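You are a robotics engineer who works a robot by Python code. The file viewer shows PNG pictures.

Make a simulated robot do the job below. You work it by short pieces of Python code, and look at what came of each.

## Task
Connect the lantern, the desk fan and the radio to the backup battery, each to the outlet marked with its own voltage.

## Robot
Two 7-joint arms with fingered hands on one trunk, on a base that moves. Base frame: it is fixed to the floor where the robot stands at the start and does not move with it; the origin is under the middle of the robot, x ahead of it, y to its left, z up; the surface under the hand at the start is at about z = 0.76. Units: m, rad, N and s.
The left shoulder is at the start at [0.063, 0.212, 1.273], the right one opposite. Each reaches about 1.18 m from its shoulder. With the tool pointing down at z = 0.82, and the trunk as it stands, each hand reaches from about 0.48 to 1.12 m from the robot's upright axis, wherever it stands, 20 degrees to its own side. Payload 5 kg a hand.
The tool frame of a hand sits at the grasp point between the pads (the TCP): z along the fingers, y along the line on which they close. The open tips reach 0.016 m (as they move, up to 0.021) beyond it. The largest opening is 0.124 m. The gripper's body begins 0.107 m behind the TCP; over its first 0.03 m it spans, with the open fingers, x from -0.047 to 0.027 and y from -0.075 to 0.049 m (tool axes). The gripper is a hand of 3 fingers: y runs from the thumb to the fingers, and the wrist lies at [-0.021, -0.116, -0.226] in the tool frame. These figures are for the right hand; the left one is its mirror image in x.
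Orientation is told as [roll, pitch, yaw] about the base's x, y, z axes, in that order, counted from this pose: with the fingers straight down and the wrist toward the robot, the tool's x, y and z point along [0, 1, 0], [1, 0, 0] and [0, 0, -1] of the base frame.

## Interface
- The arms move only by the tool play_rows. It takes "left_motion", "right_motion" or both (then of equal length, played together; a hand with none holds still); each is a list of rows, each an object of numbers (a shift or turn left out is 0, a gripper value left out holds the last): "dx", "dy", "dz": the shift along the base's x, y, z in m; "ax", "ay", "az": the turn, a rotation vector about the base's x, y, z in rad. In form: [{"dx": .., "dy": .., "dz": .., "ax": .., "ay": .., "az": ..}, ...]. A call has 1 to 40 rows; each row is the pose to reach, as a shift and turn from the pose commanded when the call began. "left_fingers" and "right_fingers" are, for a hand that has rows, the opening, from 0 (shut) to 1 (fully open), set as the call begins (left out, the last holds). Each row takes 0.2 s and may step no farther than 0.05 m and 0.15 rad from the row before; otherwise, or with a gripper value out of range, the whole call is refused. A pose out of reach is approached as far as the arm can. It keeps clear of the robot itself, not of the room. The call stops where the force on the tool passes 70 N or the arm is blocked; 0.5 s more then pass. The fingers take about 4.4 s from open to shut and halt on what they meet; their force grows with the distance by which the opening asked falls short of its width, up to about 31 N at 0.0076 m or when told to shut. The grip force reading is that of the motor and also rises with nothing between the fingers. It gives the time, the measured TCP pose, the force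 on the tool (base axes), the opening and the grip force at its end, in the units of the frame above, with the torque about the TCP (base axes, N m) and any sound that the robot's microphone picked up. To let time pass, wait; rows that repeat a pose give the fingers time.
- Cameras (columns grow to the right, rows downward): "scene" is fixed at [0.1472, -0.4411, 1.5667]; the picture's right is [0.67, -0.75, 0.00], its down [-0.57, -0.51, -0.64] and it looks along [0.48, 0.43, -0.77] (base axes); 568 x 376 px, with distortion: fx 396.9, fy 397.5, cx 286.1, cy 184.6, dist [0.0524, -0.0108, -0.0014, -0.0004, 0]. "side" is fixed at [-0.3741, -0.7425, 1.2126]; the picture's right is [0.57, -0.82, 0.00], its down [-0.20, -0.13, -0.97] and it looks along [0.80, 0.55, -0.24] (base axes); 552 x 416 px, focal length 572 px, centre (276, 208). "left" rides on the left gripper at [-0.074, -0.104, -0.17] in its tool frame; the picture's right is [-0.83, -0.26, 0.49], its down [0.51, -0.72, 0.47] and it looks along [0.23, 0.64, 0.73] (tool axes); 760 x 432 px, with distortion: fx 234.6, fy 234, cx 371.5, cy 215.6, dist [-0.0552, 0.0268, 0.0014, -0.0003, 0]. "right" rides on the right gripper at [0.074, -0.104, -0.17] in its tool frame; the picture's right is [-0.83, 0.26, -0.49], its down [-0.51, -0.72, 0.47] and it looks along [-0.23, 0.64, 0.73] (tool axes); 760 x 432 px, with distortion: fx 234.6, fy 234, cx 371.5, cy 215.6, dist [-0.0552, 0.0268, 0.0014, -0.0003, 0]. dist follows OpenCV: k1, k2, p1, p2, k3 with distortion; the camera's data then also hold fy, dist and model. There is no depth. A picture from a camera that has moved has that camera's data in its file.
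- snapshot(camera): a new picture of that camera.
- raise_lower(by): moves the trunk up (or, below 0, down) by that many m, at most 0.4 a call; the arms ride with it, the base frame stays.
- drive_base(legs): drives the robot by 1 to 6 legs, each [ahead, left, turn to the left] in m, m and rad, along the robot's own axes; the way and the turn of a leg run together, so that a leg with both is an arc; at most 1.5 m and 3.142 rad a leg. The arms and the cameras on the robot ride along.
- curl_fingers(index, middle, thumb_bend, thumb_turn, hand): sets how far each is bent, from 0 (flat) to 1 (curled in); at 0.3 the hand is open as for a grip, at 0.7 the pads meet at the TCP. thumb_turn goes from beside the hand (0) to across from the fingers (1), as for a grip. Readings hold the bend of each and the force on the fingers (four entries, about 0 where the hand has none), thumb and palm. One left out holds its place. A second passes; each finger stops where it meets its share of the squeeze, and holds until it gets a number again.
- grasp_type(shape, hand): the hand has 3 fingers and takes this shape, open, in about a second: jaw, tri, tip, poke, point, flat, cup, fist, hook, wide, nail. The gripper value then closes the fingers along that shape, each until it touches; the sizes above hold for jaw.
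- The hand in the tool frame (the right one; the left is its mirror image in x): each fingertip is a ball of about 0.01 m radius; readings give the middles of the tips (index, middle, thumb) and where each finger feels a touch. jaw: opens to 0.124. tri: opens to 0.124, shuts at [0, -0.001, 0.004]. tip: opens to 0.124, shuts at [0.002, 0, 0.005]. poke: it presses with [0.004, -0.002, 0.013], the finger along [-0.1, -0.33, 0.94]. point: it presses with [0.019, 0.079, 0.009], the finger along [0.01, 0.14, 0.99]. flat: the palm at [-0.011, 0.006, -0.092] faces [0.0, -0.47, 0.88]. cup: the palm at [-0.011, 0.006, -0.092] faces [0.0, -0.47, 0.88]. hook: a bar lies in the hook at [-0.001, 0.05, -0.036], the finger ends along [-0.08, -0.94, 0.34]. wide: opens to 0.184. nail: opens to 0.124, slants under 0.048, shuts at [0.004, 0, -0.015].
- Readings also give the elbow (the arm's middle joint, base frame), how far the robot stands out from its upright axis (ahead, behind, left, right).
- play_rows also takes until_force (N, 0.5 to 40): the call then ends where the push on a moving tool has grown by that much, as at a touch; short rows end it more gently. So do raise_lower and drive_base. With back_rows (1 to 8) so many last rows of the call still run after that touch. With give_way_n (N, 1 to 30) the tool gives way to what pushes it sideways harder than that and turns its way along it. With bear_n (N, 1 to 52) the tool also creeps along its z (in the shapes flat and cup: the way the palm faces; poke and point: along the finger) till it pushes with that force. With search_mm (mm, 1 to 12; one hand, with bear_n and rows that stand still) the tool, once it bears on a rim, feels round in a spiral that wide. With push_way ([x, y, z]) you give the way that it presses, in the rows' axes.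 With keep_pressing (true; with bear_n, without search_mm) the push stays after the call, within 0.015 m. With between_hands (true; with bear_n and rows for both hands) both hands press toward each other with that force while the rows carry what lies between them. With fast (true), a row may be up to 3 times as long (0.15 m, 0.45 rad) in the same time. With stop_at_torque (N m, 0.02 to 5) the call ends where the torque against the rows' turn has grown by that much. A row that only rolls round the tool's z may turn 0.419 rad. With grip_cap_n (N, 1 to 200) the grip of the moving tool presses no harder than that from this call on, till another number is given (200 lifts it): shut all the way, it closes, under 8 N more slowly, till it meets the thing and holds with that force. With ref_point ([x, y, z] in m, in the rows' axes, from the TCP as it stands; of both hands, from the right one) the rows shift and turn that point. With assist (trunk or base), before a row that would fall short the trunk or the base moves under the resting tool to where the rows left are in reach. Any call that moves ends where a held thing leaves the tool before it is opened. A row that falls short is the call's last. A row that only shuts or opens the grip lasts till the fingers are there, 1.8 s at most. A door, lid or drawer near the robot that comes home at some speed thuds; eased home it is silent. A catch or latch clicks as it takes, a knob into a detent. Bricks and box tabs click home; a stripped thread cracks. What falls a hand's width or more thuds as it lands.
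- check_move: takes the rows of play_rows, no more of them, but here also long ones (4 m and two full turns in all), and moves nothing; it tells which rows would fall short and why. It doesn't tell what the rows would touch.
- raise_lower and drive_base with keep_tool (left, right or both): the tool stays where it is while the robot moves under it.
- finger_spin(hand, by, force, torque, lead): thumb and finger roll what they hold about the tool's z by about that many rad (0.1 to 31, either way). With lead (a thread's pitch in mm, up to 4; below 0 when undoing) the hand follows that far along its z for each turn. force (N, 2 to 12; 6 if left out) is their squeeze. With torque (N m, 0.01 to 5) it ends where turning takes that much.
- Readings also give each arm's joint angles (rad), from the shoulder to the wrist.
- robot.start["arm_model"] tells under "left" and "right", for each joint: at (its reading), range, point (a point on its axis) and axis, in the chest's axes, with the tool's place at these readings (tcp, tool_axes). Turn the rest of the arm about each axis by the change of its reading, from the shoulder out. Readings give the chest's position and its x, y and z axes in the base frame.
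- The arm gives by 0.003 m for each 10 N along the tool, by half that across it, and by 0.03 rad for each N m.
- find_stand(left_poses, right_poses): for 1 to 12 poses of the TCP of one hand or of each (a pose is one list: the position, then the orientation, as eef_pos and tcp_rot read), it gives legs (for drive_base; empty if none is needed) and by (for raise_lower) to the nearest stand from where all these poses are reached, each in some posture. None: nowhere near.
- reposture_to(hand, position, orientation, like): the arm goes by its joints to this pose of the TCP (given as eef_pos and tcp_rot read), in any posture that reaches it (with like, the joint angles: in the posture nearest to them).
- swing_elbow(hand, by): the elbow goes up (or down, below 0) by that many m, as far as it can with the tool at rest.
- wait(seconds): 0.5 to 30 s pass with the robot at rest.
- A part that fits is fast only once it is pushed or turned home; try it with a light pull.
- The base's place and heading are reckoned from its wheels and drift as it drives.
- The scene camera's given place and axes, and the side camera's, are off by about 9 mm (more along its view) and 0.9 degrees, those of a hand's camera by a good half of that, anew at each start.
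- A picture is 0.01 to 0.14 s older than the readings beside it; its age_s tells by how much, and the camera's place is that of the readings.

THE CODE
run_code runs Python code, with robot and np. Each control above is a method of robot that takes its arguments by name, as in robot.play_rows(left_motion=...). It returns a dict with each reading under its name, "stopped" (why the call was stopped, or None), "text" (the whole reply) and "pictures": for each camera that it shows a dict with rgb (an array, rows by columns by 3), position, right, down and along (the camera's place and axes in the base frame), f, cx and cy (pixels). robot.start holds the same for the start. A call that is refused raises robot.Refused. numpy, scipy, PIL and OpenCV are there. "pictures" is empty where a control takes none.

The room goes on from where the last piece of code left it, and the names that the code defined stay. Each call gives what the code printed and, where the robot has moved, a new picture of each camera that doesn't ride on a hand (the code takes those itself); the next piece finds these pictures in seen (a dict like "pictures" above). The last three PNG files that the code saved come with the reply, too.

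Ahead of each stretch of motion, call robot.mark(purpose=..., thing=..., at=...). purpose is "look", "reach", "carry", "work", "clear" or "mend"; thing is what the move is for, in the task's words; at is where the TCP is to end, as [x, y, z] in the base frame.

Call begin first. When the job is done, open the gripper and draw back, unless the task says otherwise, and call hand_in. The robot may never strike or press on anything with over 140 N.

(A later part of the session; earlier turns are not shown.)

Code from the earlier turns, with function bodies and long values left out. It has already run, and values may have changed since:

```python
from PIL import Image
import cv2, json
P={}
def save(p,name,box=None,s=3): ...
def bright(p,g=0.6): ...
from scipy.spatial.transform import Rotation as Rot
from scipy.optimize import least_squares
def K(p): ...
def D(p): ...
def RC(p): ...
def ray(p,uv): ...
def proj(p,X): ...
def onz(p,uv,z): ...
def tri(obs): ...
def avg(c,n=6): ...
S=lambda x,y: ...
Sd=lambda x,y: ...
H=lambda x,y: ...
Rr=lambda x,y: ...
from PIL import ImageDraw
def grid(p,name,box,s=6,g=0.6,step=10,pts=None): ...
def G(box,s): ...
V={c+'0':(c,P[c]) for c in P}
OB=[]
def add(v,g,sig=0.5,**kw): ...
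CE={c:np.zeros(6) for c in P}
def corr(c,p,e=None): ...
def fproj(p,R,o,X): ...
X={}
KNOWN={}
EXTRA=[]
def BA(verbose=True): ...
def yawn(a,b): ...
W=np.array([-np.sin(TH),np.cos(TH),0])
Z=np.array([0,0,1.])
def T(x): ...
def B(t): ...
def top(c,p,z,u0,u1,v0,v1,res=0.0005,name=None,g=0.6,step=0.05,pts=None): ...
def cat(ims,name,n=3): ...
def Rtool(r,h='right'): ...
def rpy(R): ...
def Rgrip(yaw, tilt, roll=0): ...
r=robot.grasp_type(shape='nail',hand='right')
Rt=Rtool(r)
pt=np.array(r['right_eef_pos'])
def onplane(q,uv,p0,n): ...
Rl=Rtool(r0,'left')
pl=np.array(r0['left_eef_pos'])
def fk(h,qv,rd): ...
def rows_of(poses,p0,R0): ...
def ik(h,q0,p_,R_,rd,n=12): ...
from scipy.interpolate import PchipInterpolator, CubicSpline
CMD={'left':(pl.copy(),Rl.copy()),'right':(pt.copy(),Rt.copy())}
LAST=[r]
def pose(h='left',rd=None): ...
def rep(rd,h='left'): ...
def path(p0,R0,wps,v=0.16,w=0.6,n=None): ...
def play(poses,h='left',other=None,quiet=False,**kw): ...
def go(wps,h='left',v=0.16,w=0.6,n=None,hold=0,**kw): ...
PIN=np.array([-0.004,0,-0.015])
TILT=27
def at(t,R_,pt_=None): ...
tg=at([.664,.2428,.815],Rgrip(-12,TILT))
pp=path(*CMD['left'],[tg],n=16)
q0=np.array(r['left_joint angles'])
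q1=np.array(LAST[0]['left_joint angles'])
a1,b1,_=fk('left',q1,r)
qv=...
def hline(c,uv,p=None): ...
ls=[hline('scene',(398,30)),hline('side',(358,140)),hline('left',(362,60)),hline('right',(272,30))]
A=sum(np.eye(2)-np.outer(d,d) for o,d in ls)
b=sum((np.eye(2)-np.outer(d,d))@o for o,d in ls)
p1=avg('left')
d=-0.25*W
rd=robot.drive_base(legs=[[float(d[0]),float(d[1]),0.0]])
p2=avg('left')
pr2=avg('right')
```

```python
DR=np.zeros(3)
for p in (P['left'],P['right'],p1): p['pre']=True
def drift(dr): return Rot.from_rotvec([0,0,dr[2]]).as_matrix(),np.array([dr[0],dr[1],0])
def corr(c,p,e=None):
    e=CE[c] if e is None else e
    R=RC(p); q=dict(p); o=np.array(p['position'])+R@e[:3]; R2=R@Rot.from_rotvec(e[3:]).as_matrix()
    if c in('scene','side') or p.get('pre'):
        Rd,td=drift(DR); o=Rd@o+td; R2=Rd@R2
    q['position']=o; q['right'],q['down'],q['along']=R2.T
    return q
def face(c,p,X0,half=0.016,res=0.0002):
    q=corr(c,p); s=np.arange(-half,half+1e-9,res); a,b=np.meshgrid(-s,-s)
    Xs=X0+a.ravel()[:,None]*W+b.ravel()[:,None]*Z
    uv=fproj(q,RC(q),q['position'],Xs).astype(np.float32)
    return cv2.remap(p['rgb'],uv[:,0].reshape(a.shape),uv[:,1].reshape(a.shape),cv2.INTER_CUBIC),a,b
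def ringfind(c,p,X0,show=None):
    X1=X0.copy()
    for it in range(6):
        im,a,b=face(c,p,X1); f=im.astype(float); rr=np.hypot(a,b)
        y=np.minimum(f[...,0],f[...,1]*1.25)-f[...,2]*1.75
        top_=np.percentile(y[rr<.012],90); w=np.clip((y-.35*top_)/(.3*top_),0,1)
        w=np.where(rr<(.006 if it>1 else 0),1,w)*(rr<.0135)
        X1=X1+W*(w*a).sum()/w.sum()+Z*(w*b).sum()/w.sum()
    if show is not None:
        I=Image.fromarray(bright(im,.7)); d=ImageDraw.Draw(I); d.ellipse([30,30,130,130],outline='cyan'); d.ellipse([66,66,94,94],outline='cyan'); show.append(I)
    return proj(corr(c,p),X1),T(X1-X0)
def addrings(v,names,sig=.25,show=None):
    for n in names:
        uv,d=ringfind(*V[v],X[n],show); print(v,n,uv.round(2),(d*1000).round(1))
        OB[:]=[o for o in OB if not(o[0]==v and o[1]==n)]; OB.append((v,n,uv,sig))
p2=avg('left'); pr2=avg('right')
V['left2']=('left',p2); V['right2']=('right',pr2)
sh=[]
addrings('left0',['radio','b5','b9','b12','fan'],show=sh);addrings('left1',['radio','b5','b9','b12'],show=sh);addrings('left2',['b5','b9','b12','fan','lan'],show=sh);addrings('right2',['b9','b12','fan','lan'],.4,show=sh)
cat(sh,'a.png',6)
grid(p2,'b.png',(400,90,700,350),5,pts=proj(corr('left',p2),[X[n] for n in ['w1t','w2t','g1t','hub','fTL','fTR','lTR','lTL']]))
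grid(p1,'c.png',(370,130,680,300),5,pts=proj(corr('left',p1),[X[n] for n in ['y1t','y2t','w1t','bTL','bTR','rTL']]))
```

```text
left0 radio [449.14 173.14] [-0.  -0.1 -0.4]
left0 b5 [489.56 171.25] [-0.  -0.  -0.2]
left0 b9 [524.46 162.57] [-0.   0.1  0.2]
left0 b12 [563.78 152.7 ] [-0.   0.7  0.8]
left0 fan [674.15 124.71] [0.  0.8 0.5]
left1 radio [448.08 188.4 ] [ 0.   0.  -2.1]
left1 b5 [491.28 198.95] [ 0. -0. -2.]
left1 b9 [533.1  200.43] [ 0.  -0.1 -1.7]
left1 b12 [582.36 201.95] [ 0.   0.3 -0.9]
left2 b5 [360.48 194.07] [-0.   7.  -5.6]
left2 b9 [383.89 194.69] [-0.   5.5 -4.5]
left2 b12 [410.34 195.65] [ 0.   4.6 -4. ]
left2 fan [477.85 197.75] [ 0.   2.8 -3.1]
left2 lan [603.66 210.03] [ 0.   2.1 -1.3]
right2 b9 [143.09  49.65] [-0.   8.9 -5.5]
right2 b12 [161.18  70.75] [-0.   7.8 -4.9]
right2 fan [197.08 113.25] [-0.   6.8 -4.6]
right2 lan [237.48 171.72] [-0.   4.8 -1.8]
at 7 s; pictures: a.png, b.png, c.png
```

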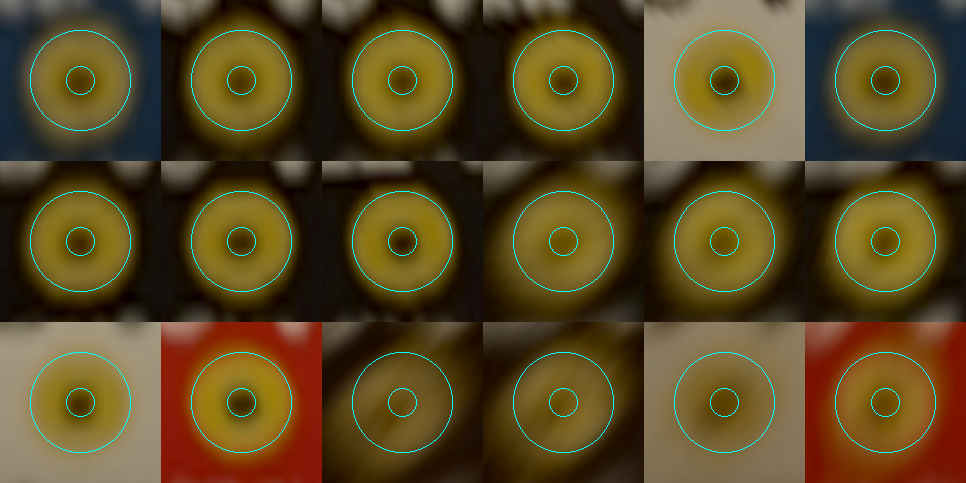

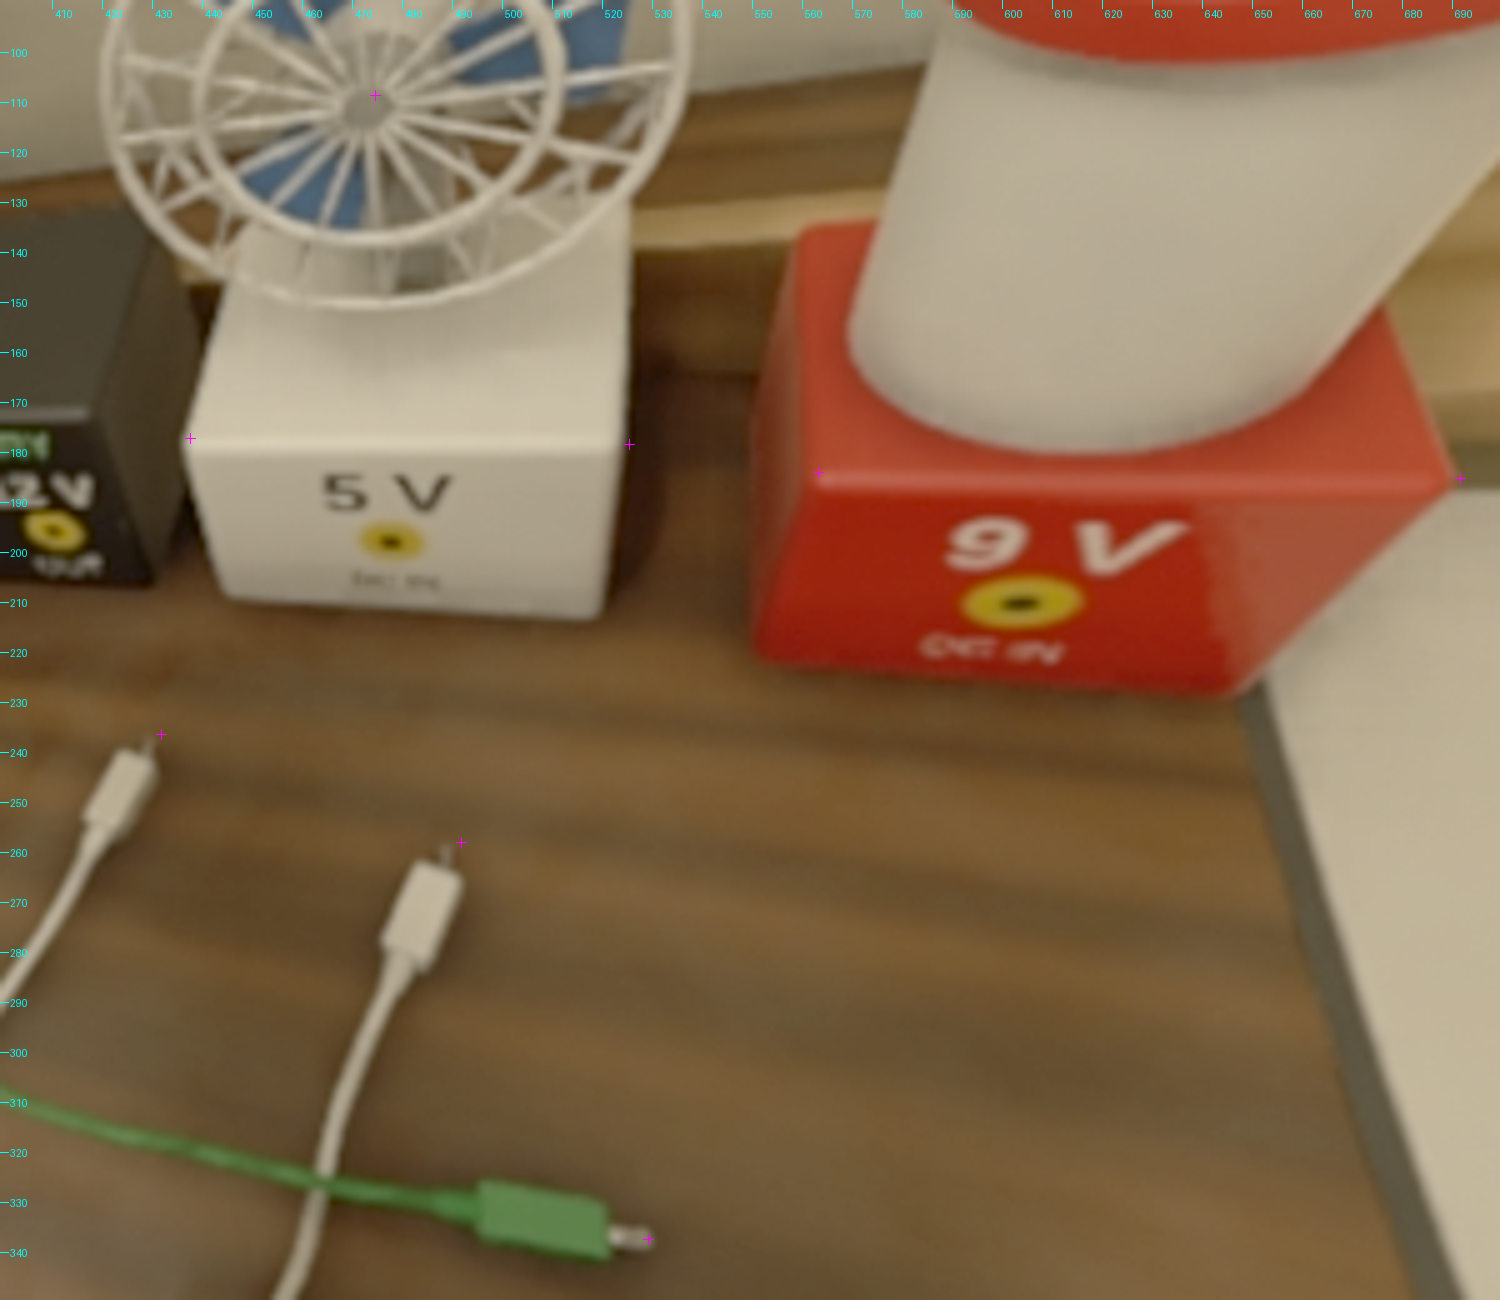

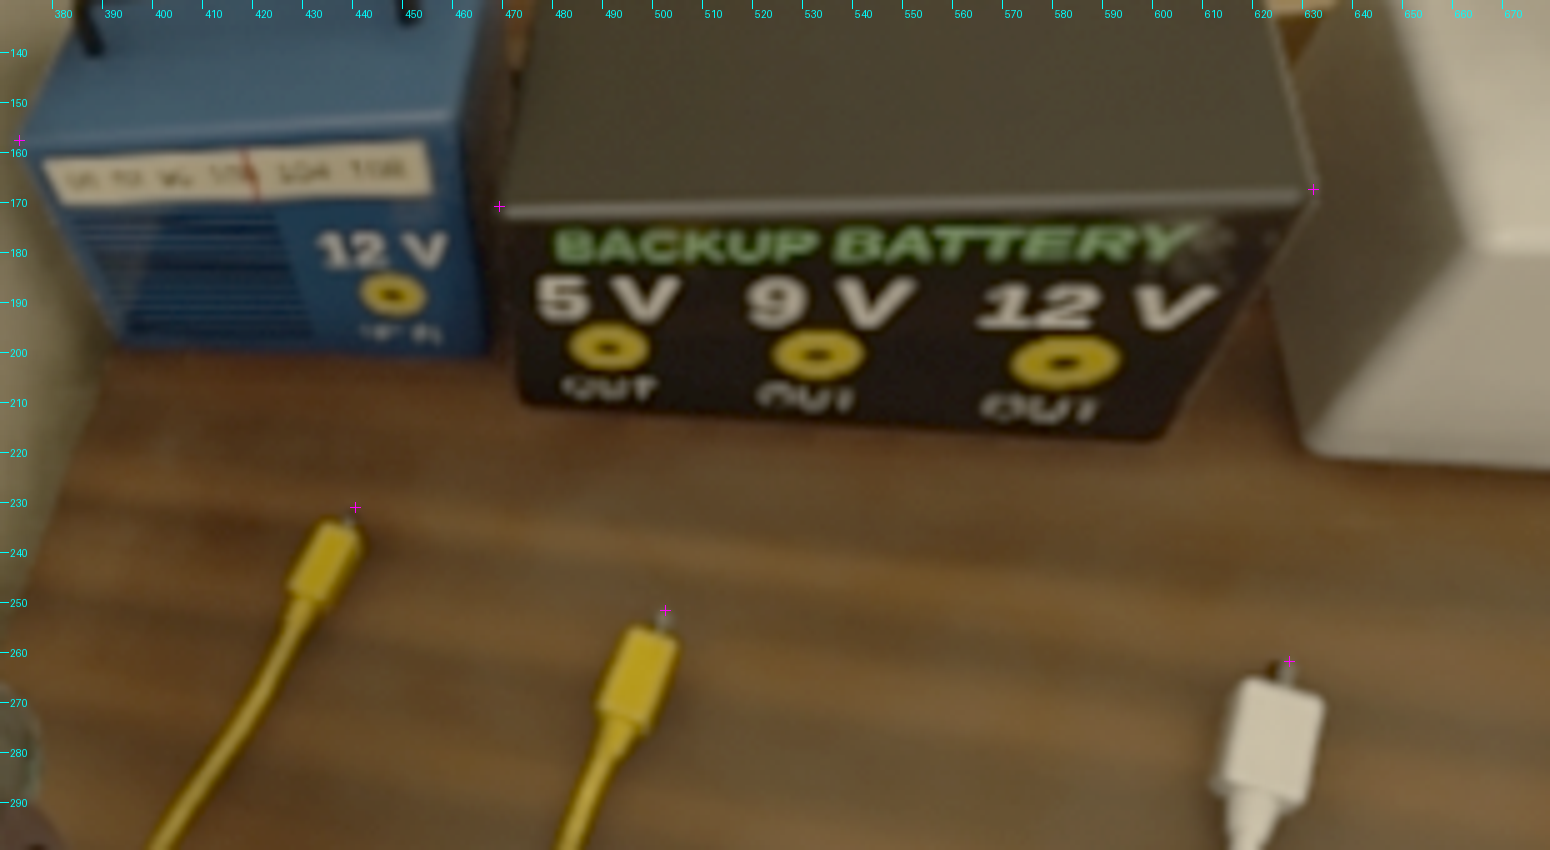

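```python
add('left2',G((400,90),5),.7,w1t=(150,738),w2t=(447,846),g1t=(650,1240),hub=(367,108))
add('left2',G((0,0),2),1.,tFL=(443,705))
add('left1',G((370,130),5),.7,y1t=(351,516),y2t=(666,613),w1t=(1285,664))
add('left1',G((0,0),2),1.,tFL=(621,839))
add('right2',G((0,0),2),1.2,y2t=(167,104),w1t=(278,212),w2t=(310,294),g1t=(198,376))
def BA(verbose=False):
    names=sorted({o[1] for o in OB}); cams=list(CE)
    for n in names:
        if n not in X:
            ob=[(corr(*V[v]),uv) for v,k,uv,s in OB if k==n]
            X[n]=KNOWN[n][0] if n in KNOWN else (tri(ob)[0] if len(ob)>1 else onz(*ob[0],0.77))
    hv=[v for v in V if V[v][0] in('left','right')]; N=24+3*len(names)
    x0=np.r_[np.concatenate([CE[c] for c in cams]),np.concatenate([X[n] for n in names]),np.zeros(6*len(hv)),DR]
    byv={v:[o for o in OB if o[0]==v] for v in V}
    R0={v:RC(V[v][1]) for v in V}
    def f(x,rep=False):
        e=dict(zip(cams,x[:24].reshape(4,6))); Y=dict(zip(names,x[24:N].reshape(-1,3))); ve=dict(zip(hv,x[N:-3].reshape(-1,6))); r=[]; Rd,td=drift(x[-3:])
        for v,ol in byv.items():
            if not ol: continue
            c,p=V[v]; ee=e[c]+(0 if p.get('tool') else ve.get(v,0)); R_=R0[v]@Rot.from_rotvec(ee[3:]).as_matrix(); o_=p['position']+R0[v]@ee[:3]
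            if c in('scene','side') or p.get('pre'): R_=Rd@R_; o_=Rd@o_+td
            d=fproj(p,R_,o_,np.array([Y[o[1]] for o in ol]))-np.array([o[2] for o in ol])
            r.append((d/np.array([o[3] for o in ol])[:,None]).ravel())
            if rep: print(v,'rms %.2f'%np.sqrt((d**2).mean()),ve.get(v,''),[(o[1],np.round(dd,1).tolist()) for o,dd in zip(ol,d) if np.abs(dd).max()>2*o[3]])
        for c in cams:
            k=1 if c in('scene','side') else .55
            r.append(e[c]/(k*np.array([.005,.005,.008,.011,.011,.011])))
        for v in hv: r.append(ve[v]/np.array([.0004]*3+[.0012]*3))
        r.append(x[-3:]/.02)
        for grp,s in [(['tFL','tFR','tBL'],.001),(['bBR','bBL','fBL','fBR','lBL','lBR','rBL'],.001),(['y1t','y2t','w1t','w2t','g1t','g2t'],.0007),(['b5','b9','b12','radio','fan','lan'],.0002),(['bTL','bTR'],.001),(['fTL','fTR'],.001),(['lTL','lTR'],.001)]:
            z=np.array([Y[n][2] for n in grp]); r.append((z-z.mean())/s)
        for n,(p_,s) in KNOWN.items():
            if n in Y: r.append((Y[n]-(Rd@p_+td if n in('Li','Lm','Lt','Ri','Rm','Rt') else p_))/s)
        for fn in EXTRA: r.append(np.atleast_1d(fn(Y)))
        if rep: return e,Y
        return np.concatenate(r)
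    s=least_squares(f,x0,loss='soft_l1',x_scale=0.01,max_nfev=30)
    e,Y=f(s.x,True); CE.update(e); X.update(Y); DR[:]=s.x[-3:]
    for c in cams: print(c,CE[c])
    print('drift',DR,'face yaw',yawn('b5','b12'),yawn('tFL','tFR'))
    for n in ['radio','b5','b9','b12','fan','lan','y2t','tFL']: print(n,T(X[n]))
BA()
def camtool(p,h='left'):
    # tool pose from a hand picture's nominal camera pose
    R_=RC(p)@CT[h][1].T; return p['position']-R_@CT[h][0],R_
CT={'left':((P['left']['position']-pl)@Rl,Rl.T@RC(P['left'])),'right':((P['right']['position']-pt)@Rt,Rt.T@RC(P['right']))}
print(CT['left'])
a_,b_=camtool(p2); print(a_,rpy(b_),pose()[0],LAST[0]['left_tcp_rot'])
def ballpts(q,c,rad=0.0105):
    d=c-q['position']; d/=np.linalg.norm(d); e1=np.cross(d,Z); e1/=np.linalg.norm(e1); e2=np.cross(d,e1)
    return [c+rad*(e1*np.cos(t)+e2*np.sin(t)) for t in np.linspace(0,2*np.pi,13)]
q=corr('left',p2); ft=a_+np.array(LAST[0]['left_fingertips'])@b_.T
grid(p2,'a.png',(325,205,395,305),12,g=.55,pts=proj(q,ballpts(q,ft[0],.0098)+ballpts(q,ft[2],.011)))
```

```text
scene0 rms 0.19  []
side0 rms 0.27  []
left0 rms 0.32 [ 0.      0.0001  0.     -0.0004  0.0001  0.0002] []
right0 rms 0.35 [-0.     -0.      0.     -0.     -0.     -0.0003] []
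side1 rms 0.12  []
left1 rms 0.25 [ 0.     -0.0002 -0.0001  0.0004  0.0003 -0.0003] []
left2 rms 0.28 [-0.0001  0.      0.0001 -0.0001 -0.0002  0.0003] []
right2 rms 0.28 [ 0.0001  0.     -0.      0.0002  0.0001  0.0001] []
scene [ 0.0018  0.0023 -0.0082 -0.0082  0.0034  0.0157]
side [ 0.0019  0.0017  0.0037 -0.0053 -0.0065  0.0078]
left [ 0.0004 -0.0003 -0.0049 -0.0007  0.0066  0.0049]
right [ 0.0034  0.0018  0.0046  0.0051  0.0002 -0.0149]
drift [-0.0016 -0.0007  0.0053] face yaw (np.float64(-22.440429687849388), np.float64(0.1098657680535474)) (np.float64(-22.632015328346824), np.float64(0.6192376119272458))
radio [0.7767 0.3312 0.8019]
b5 [0.7575 0.2611 0.8019]
b9 [0.7579 0.2062 0.8019]
b12 [0.7584 0.1513 0.8019]
fan [0.7595 0.0364 0.8019]
lan [ 0.748  -0.1131  0.8019]
y2t [0.6865 0.2389 0.7663]
tFL [0.3886 0.4506 0.7601]
(array([-0.074 , -0.104 , -0.1693]), array([[-0.8297,  0.5072,  0.2331],
       [-0.2611, -0.7217,  0.641 ],
       [ 0.4934,  0.471 ,  0.7312]]))
[ 0.5634 -0.1301  0.9457] [-0.1291 -0.0425  0.2652] [ 0.5631 -0.1275  0.9448] [-0.128, -0.041, 0.268]
at 7 s; pictures: a.png
```

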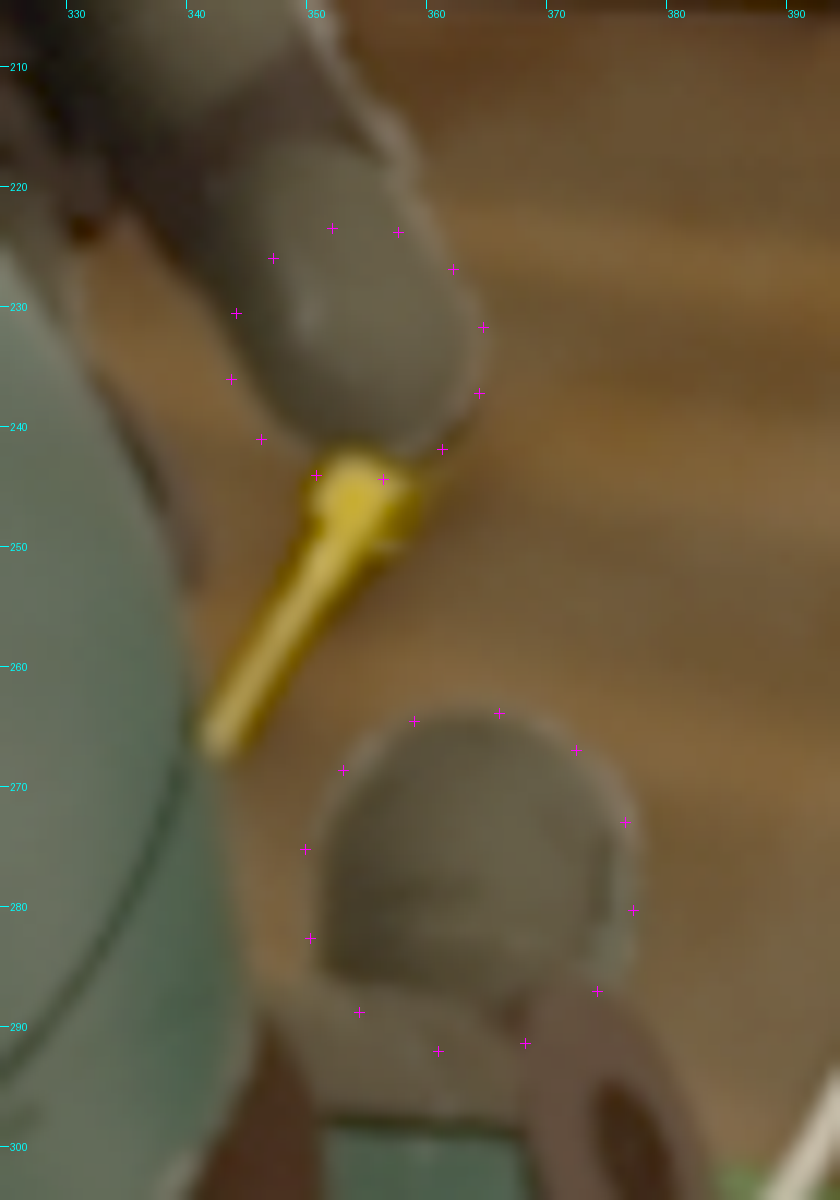

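```python
TH=np.radians(-22.55); U=np.array([np.cos(TH),np.sin(TH),0]); W=np.array([-np.sin(TH),np.cos(TH),0]); RT=np.c_[U,W,Z]
pt2=dict(p2); pt2['tool']=True; V['left2t']=('left',pt2)
KNOWN['i2']=(ft[0],.0003);KNOWN['t2']=(ft[2],.0003)
add('left2t',G((325,205),12),.4,i2=(364,335),t2=(474,866))
CMD['left']=camtool(p2); CMD['right']=camtool(pr2,'right')
def hd(yaw): return np.array([np.cos(np.radians(yaw)),np.sin(np.radians(yaw)),0])
yw=-12; c=T(X['y2t'])-hd(yw)*0.024; print(c)
pre=c-hd(yw)*.028; pre[2]=0.808
tg=at(pre,Rgrip(yw+4,TILT))
robot.mark(purpose='reach',thing='yellow cable plug',at=at([c[0],c[1],.771],tg[1])[0].tolist())
rd=go([tg],v=.18,w=.6)
p3=avg('left'); save(bright(p3,.8),'a.png',None,2)
top('left',p3,0.772,c[0]-.04,c[0]+.04,c[1]-.04,c[1]+.04,0.0001,step=.01,name='b.png')
grid(avg('side'),'c.png',(230,200,330,280),10)
```

```text
[0.6644 0.2397 0.7663]
t 9.1 stop None | tcp [0.6397 0.244  0.7912] cmd-meas [0.0005 0.0011 0.0016] rot [-0.1  -0.29  0.09]
  pinch [0.6363 0.2445 0.8069] tips [-0.0047  0.0228 -0.0142] [-0.0031 -0.0228 -0.017 ] open 0.0245 grip 0.0 [0.0, 0.0, 0.0, 0.0, 0.0, 0.0]
  F [-0.4 -0.3 -0.6] M [-0.02  0.   -0.01] elbow [0.088 0.135 0.834] q [0.714, 0.243, -0.323, 1.799, -0.236, -1.454, 1.494]
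   left joints allow a turn about the tool's z of [1.745, -1.745]
at 9 s; pictures: scene, side, a.png, b.png, c.png
```

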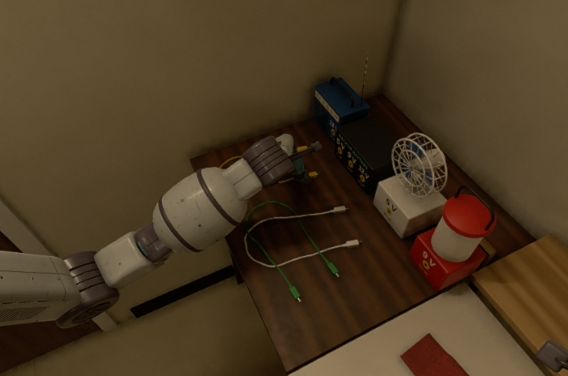

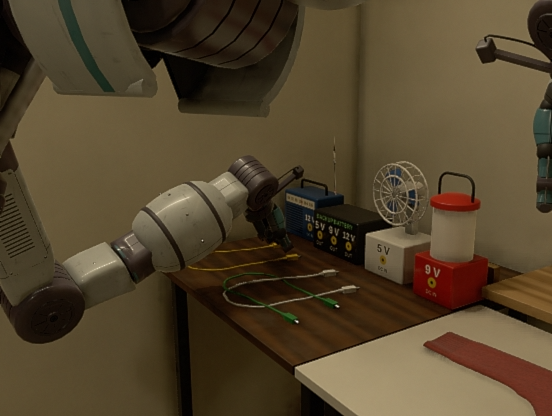

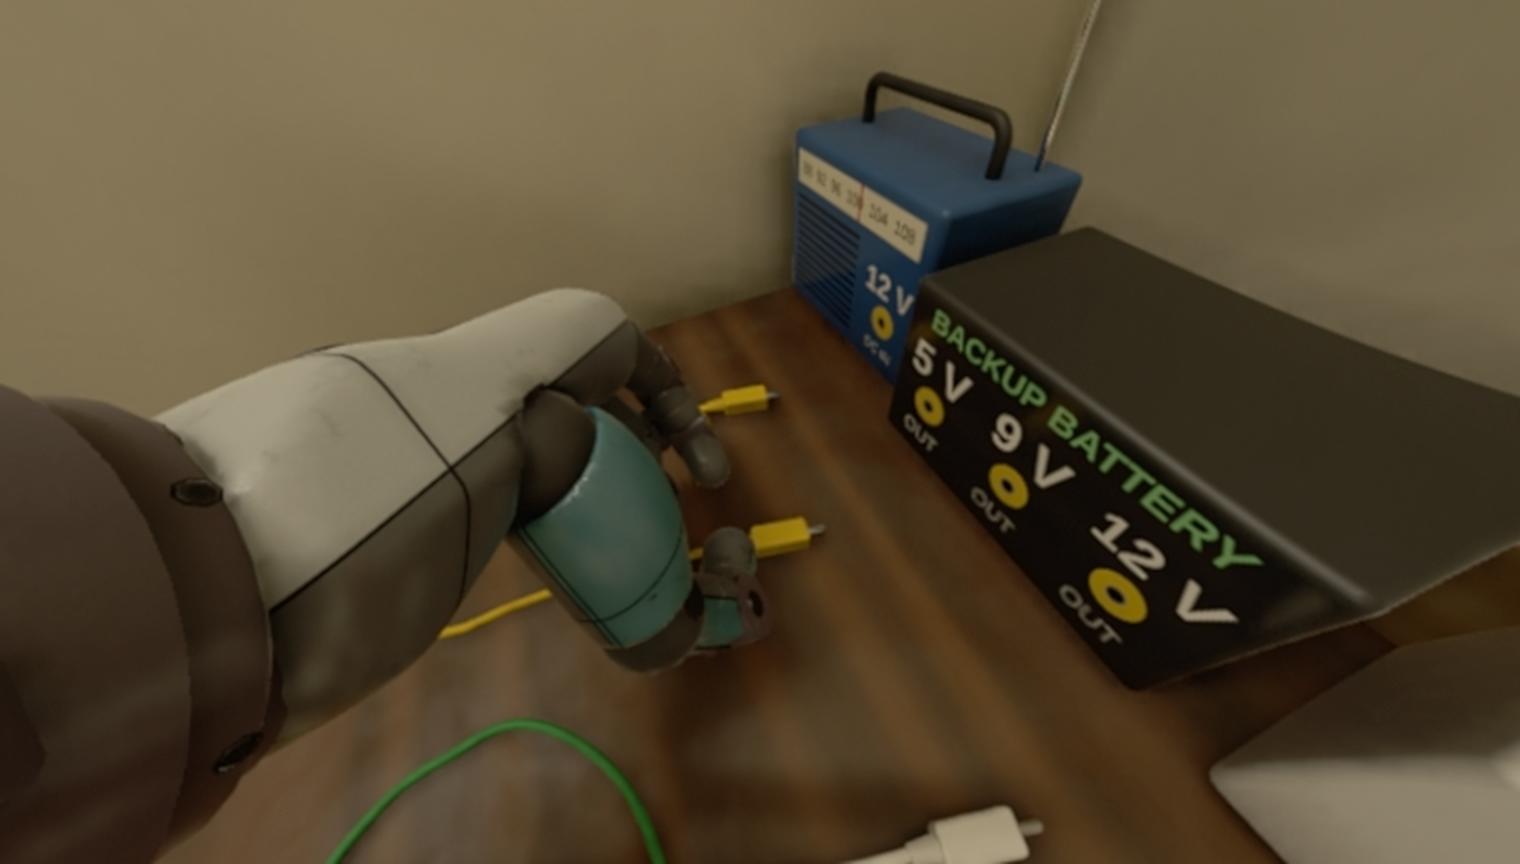

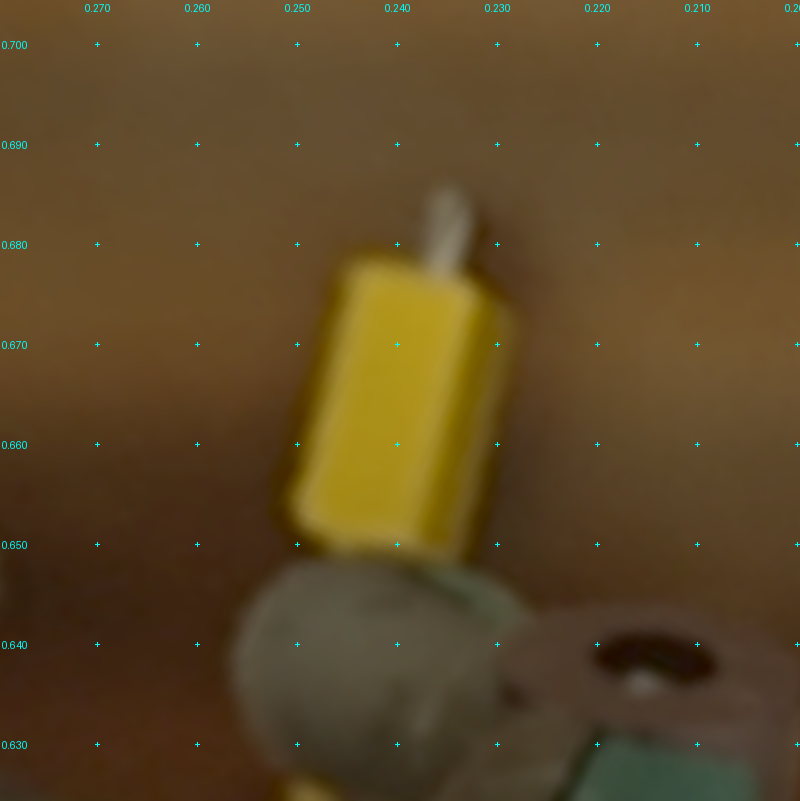

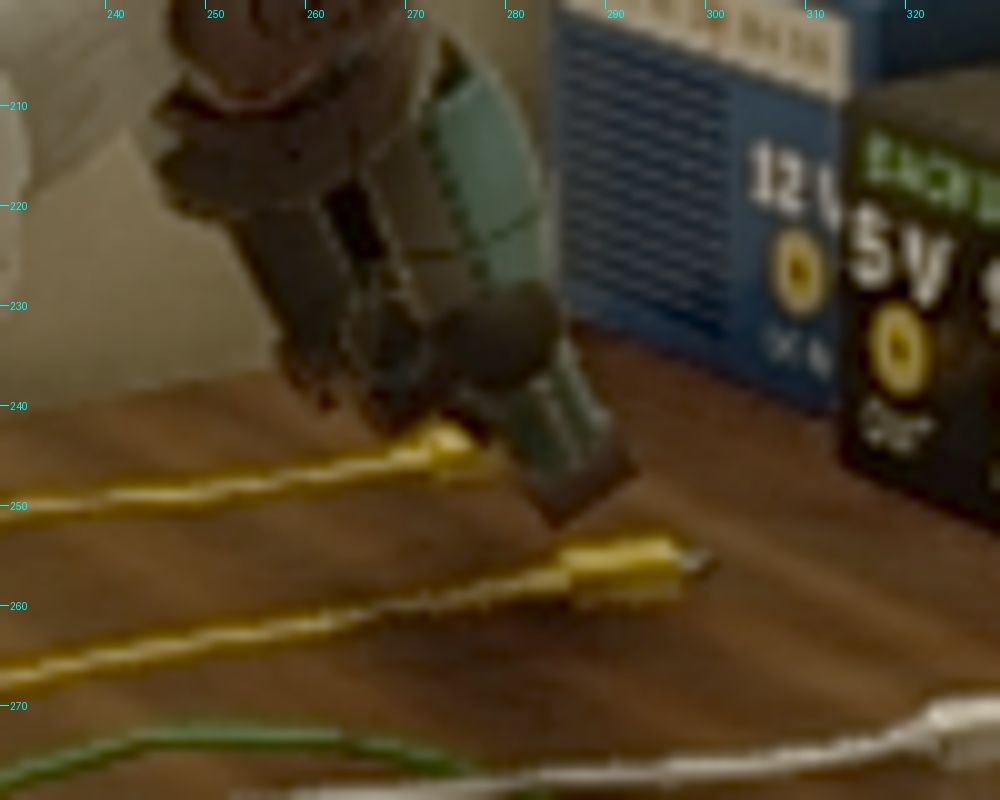

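```python
V['left3']=('left',p3); addrings('left3',['radio','b5','b9','b12'])
add('left3',G((0,0),2),.8,y1t=(778,395),y2t=(824,527))
BA()
print(T(onplane(corr('side',P['side']),(285.3,252),B([.63,.2,0]),W)))
PL,PW,PH,BL=0.0275,0.013,0.011,0.0095
def plugR(yaw,pitch=0,roll=0): return RT@Rot.from_euler('ZYX',[yaw,-pitch,roll],degrees=True).as_matrix()
def wire(cen,R_):
    v=np.array([[a*PL/2,b*PW/2,c_*PH/2] for a in(-1,1) for b in(-1,1) for c_ in(-1,1)])
    E=[(v[i],v[j]) for i in range(8) for j in range(i) if bin(i^j).count('1')==1]
    cir=[np.array([PL/2+BL,.0025*np.cos(t),.0025*np.sin(t)]) for t in np.linspace(0,2*np.pi,13)]
    E+=list(zip(cir[:-1],cir[1:]))+[(np.array([PL/2,0,0]),np.array([PL/2+BL,0,0]))]
    return [(cen+R_@a,cen+R_@b) for a,b in E]
def over(c_,p,E,cen,half=35,s=10,g=.6):
    q=corr(c_,p); u=np.round(proj(q,cen)).astype(int); box=(u[0]-half,u[1]-half,u[0]+half,u[1]+half)
    im=Image.fromarray(bright(p,g)).crop(box); im=im.resize((im.width*s,im.height*s),Image.BICUBIC); d=ImageDraw.Draw(im)
    for a,b in E:
        xy=(proj(q,[a,b])-box[:2]+.5)*s; d.line([tuple(xy[0]),tuple(xy[1])],fill='magenta')
    d.text((2,2),'%s box0 %d,%d s %d'%(c_,box[0],box[1],s),fill='cyan')
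    return im
cen=B([.6640,.2412,.7657]); E=wire(cen,plugR(-12))
cat([over('left',p3,E,cen,30),over('left',p1,E,cen,20,15),over('side',P['side'],E,cen,12,25),over('right',P['right'],E,cen,20,15)],'a.png',2)
```

```text
left3 radio [440.55 160.97] [ 0.   3.  -1.2]
left3 b5 [463.91 202.68] [-0.   2.7 -1.3]
left3 b9 [503.54 242.45] [-0.   2.  -0.9]
left3 b12 [557.6  296.98] [-0.   1.5 -0.6]
scene0 rms 0.19  []
side0 rms 0.28  []
left0 rms 0.29 [ 0.0001  0.0001  0.     -0.0003  0.0004  0.0003] []
right0 rms 0.38 [ 0.     -0.      0.0001 -0.0001  0.0002 -0.0002] []
side1 rms 0.11  []
left1 rms 0.21 [ 0.     -0.0003 -0.0001  0.0007  0.0002 -0.0005] []
left2 rms 0.29 [-0.0002  0.0001  0.     -0.0004 -0.0008  0.    ] []
right2 rms 0.29 [ 0.      0.     -0.0001  0.0003 -0.0003 -0.0001] []
left2t rms 0.13 [-0. -0. -0. -0.  0. -0.] []
left3 rms 0.26 [ 0.0002  0.     -0.      0.0002  0.0005  0.0002] []
scene [ 0.0031  0.0022 -0.008  -0.0082  0.0018  0.0157]
side [ 0.0031  0.001   0.0039 -0.0059 -0.0077  0.0086]
left [ 0.0002  0.0009 -0.0051 -0.0003  0.0056  0.0031]
right [ 0.0034  0.0019  0.0048  0.0059 -0.0011 -0.0157]
drift [-0.0027 -0.0013  0.007 ] face yaw (np.float64(-22.19204795780297), np.float64(0.10999603227794079)) (np.float64(-22.476908971967063), np.float64(0.6187926739885584))
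radio [0.777  0.3274 0.8017]
b5 [0.7575 0.2574 0.8017]
b9 [0.7578 0.2024 0.8017]
b12 [0.7581 0.1474 0.8017]
fan [0.7587 0.0325 0.8017]
lan [ 0.7467 -0.117   0.8017]
y2t [0.6863 0.2357 0.7663]
tFL [0.3893 0.4475 0.7603]
[0.6193 0.2    0.7983]
at 9 s; pictures: a.png
```

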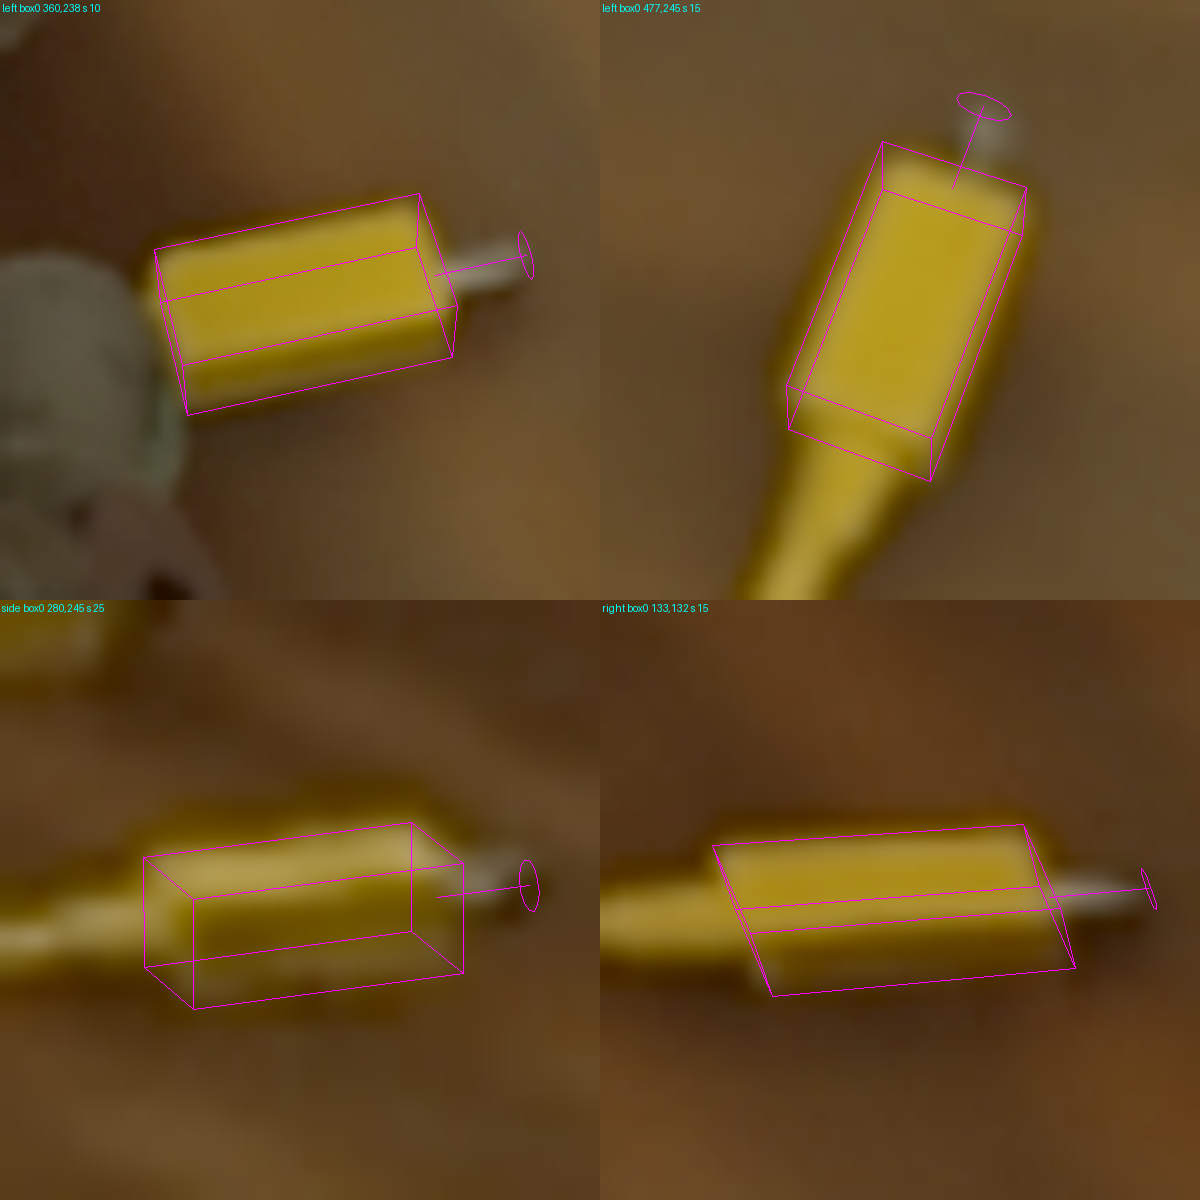

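```python
c=np.array([.6640,.2410,.7657])-hd(-12)*.0028; Rg=Rgrip(-8,TILT)
PIN=np.array([-0.004,0.0005,-0.0155])
rd=go([at([c[0]-.002,c[1]+.0004,.786],Rg),at([c[0],c[1],.776],Rg),at([c[0],c[1],.768],Rg)],n=12,until_force=3)
p4=avg('left'); cat([over('left',p4,E,cen,45,8),over('side',avg('side'),E,cen,24,15,.5)],'a.png',2)
```

```text
t 12.1 stop stopped in row 12 (left hand): the force on the tool changed by as much as was asked; the commanded pose now lies on the row's line, as far along as the tool got | tcp [0.6646 0.241  0.756 ] cmd-meas [ 0.     -0.0004 -0.0036] rot [-0.1  -0.29  0.09]
  pinch [0.6611 0.2415 0.7717] tips [-0.0047  0.0228 -0.0142] [-0.0031 -0.0228 -0.017 ] open 0.025 grip 0.0 [0.1, 0.1, 0.0, 0.0, 0.3, 0.1]
  F [ 0.2 -0.   0.2] M [ 0.   -0.01  0.03] elbow [0.1   0.122 0.838] q [0.728, 0.208, -0.337, 1.689, -0.271, -1.374, 1.518]
   left_touch [None, None, [0.0017, -0.0153, -0.0058]]
   left joints allow a turn about the tool's z of [1.745, -2.618]
   stopped in row 12 (left hand) the force on the tool changed by as much as was asked; the commanded pose now lies on the row's line, as far along as the tool got
at 12 s; pictures: scene, side, a.png
```

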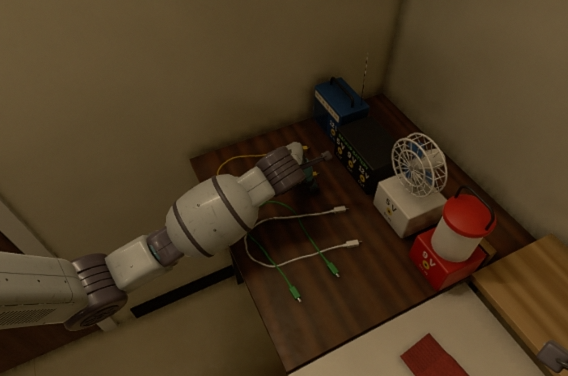

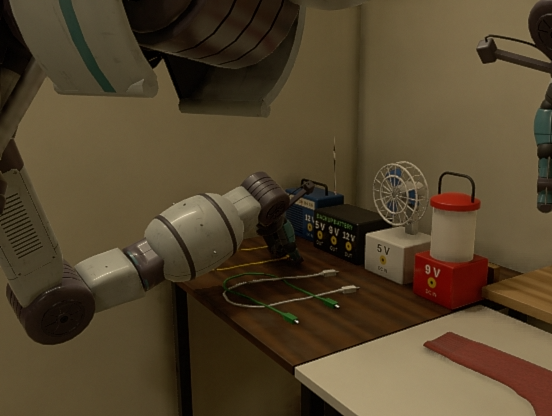

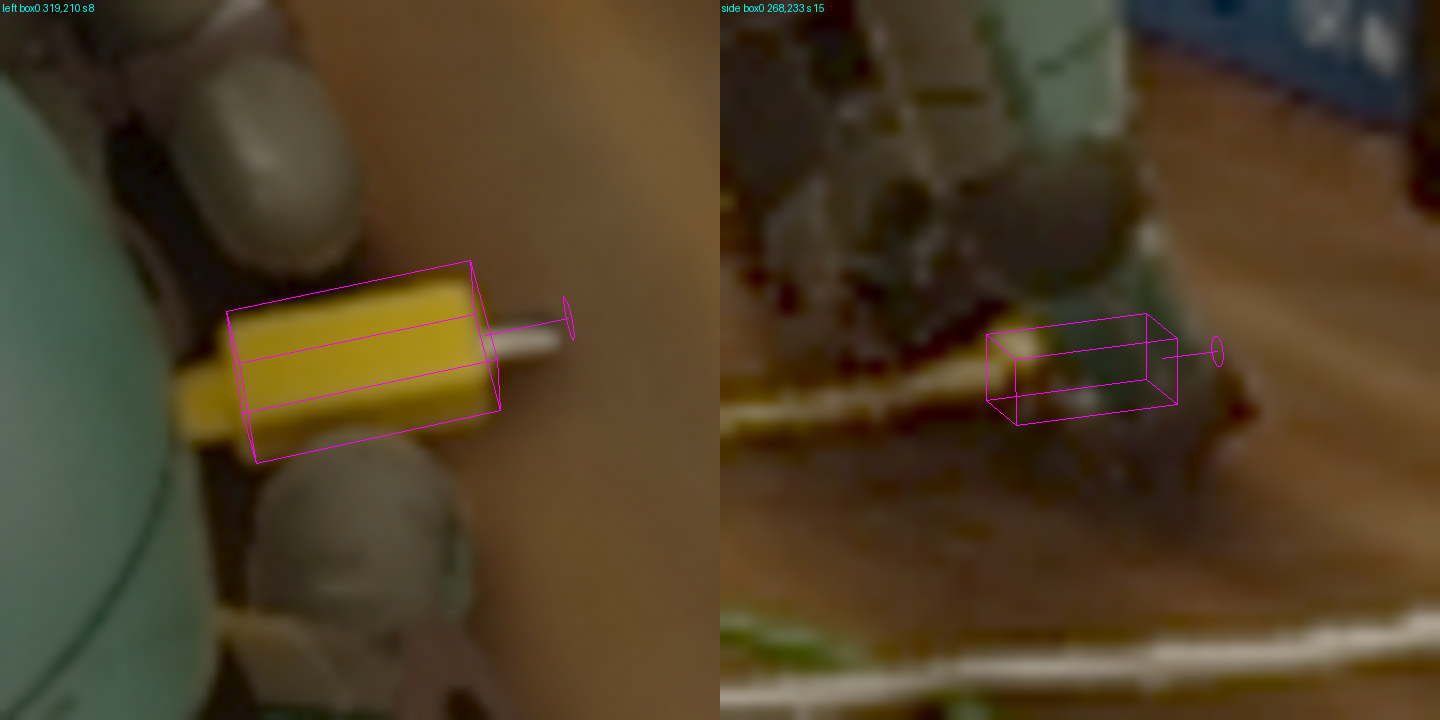

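```python
rd=play([CMD['left']]*4,left_fingers=0.0,grip_cap_n=5,bear_n=3,push_way=[0,0,-1])
p5=avg('left'); cat([over('left',p5,E,cen,45,8),over('side',avg('side'),E,cen,24,15,.5)],'a.png',2)
```

```text
t 14.4 stop None | tcp [0.6642 0.2405 0.7554] cmd-meas [0.0004 0.0005 0.0006] rot [0. 0. 0.]
  pinch [0.6612 0.2383 0.7712] tips [-0.0064  0.012  -0.0133] [-0.0031 -0.0171 -0.0173] open 0.0079 grip 4.9 [4.0, 0.0, 0.1, 0.1, 6.7, 0.0]
  F [-0.1  0.1  3.4] M [-0.03  0.05  0.01] elbow [0.1   0.119 0.833] q [0.728, 0.208, -0.337, 1.689, -0.271, -1.372, 1.518]
   left_mean force [-1.17, -1.04, 3.76]
   left_touch [[-0.0038, 0.0052, -0.014], None, [-0.0013, -0.0112, -0.0135]]
   right_mean force [-0.05, -0.24, -0.06]
   left joints allow a turn about the tool's z of [1.745, -2.618]
at 14 s; pictures: scene, side, a.png
```

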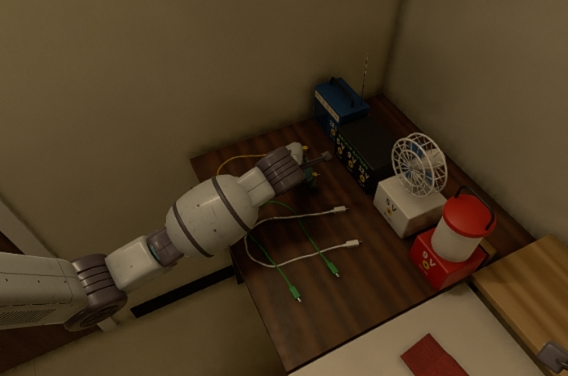

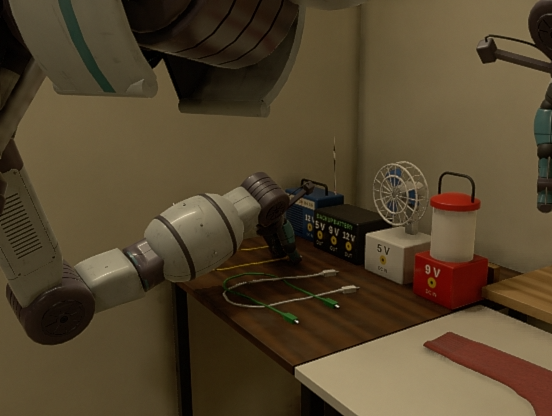

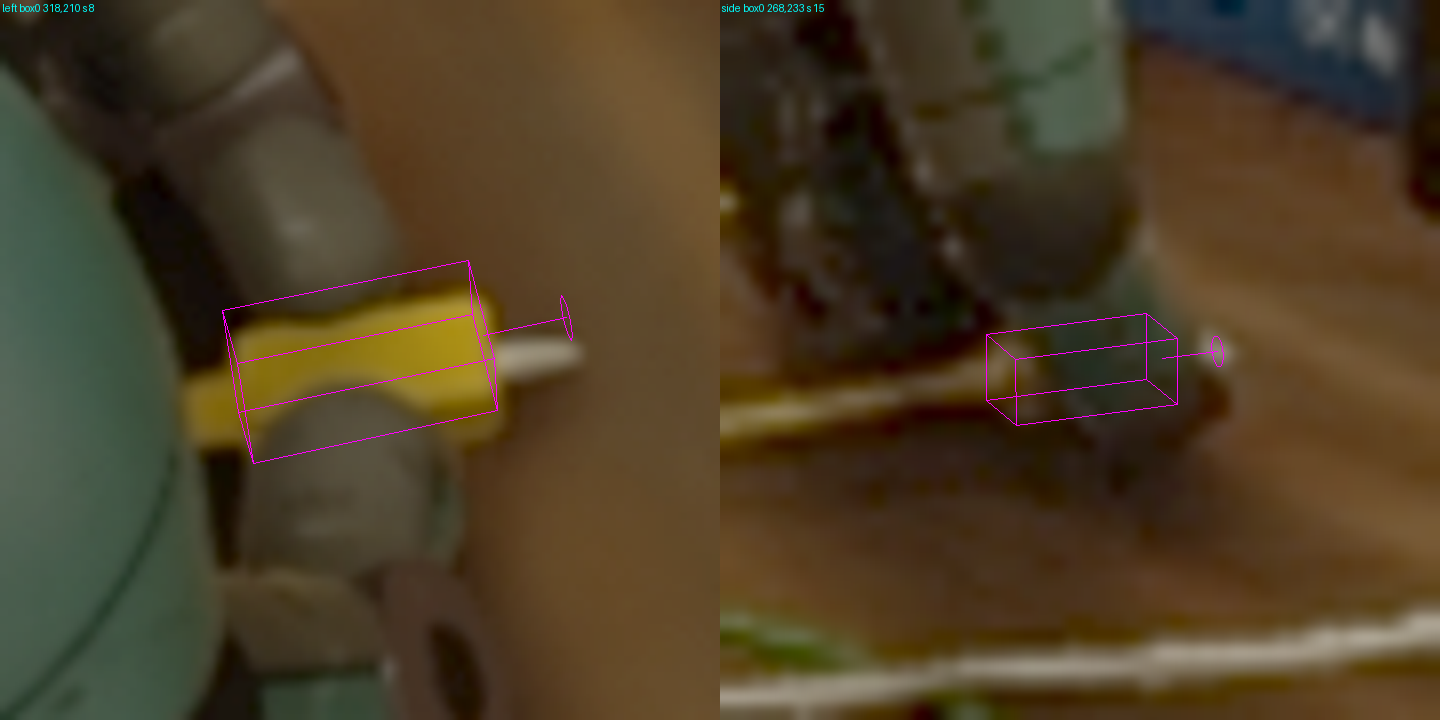

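```python
robot.mark(purpose='carry',thing='yellow cable plug to the battery 12 V outlet',at=B([.745,.147,.792]).tolist())
a_,b_=CMD['left']
rd=play([(a_+Z*h,b_) for h in (0,0.001,.005,.012,.02,.028,.035,.038)],grip_cap_n=15)
p6=avg('left'); s6=avg('side'); c6=avg('scene'); r6=avg('right')
cen=B([.6645,.2375,.7657+.038]); E=wire(cen,plugR(-18))
cat([over('left',p6,E,cen,40,8),over('side',s6,E,cen,20,16,.5),over('scene',c6,E,cen,20,16,.5),over('right',r6,E,cen,40,8,.5)],'a.png',2)
```

```text
t 16.4 stop None | tcp [0.665  0.2408 0.7922] cmd-meas [-0.0008 -0.0003  0.0012] rot [0. 0. 0.]
  pinch [0.6616 0.2386 0.8078] tips [-0.0064  0.012  -0.0133] [-0.0021 -0.0173 -0.0173] open 0.0063 grip 7.0 [6.6, 0.0, 0.0, 0.0, 6.9, 0.0]
  F [-0.4  0.1 -0.5] M [-0.    0.01 -0.01] elbow [0.109 0.123 0.839] q [0.75, 0.202, -0.323, 1.742, -0.26, -1.44, 1.482]
   left_touch [[-0.0042, 0.0038, -0.0128], None, [-0.0028, -0.0086, -0.0156]]
   left joints allow a turn about the tool's z of [1.745, -1.745]
at 16 s; pictures: scene, side, a.png
```

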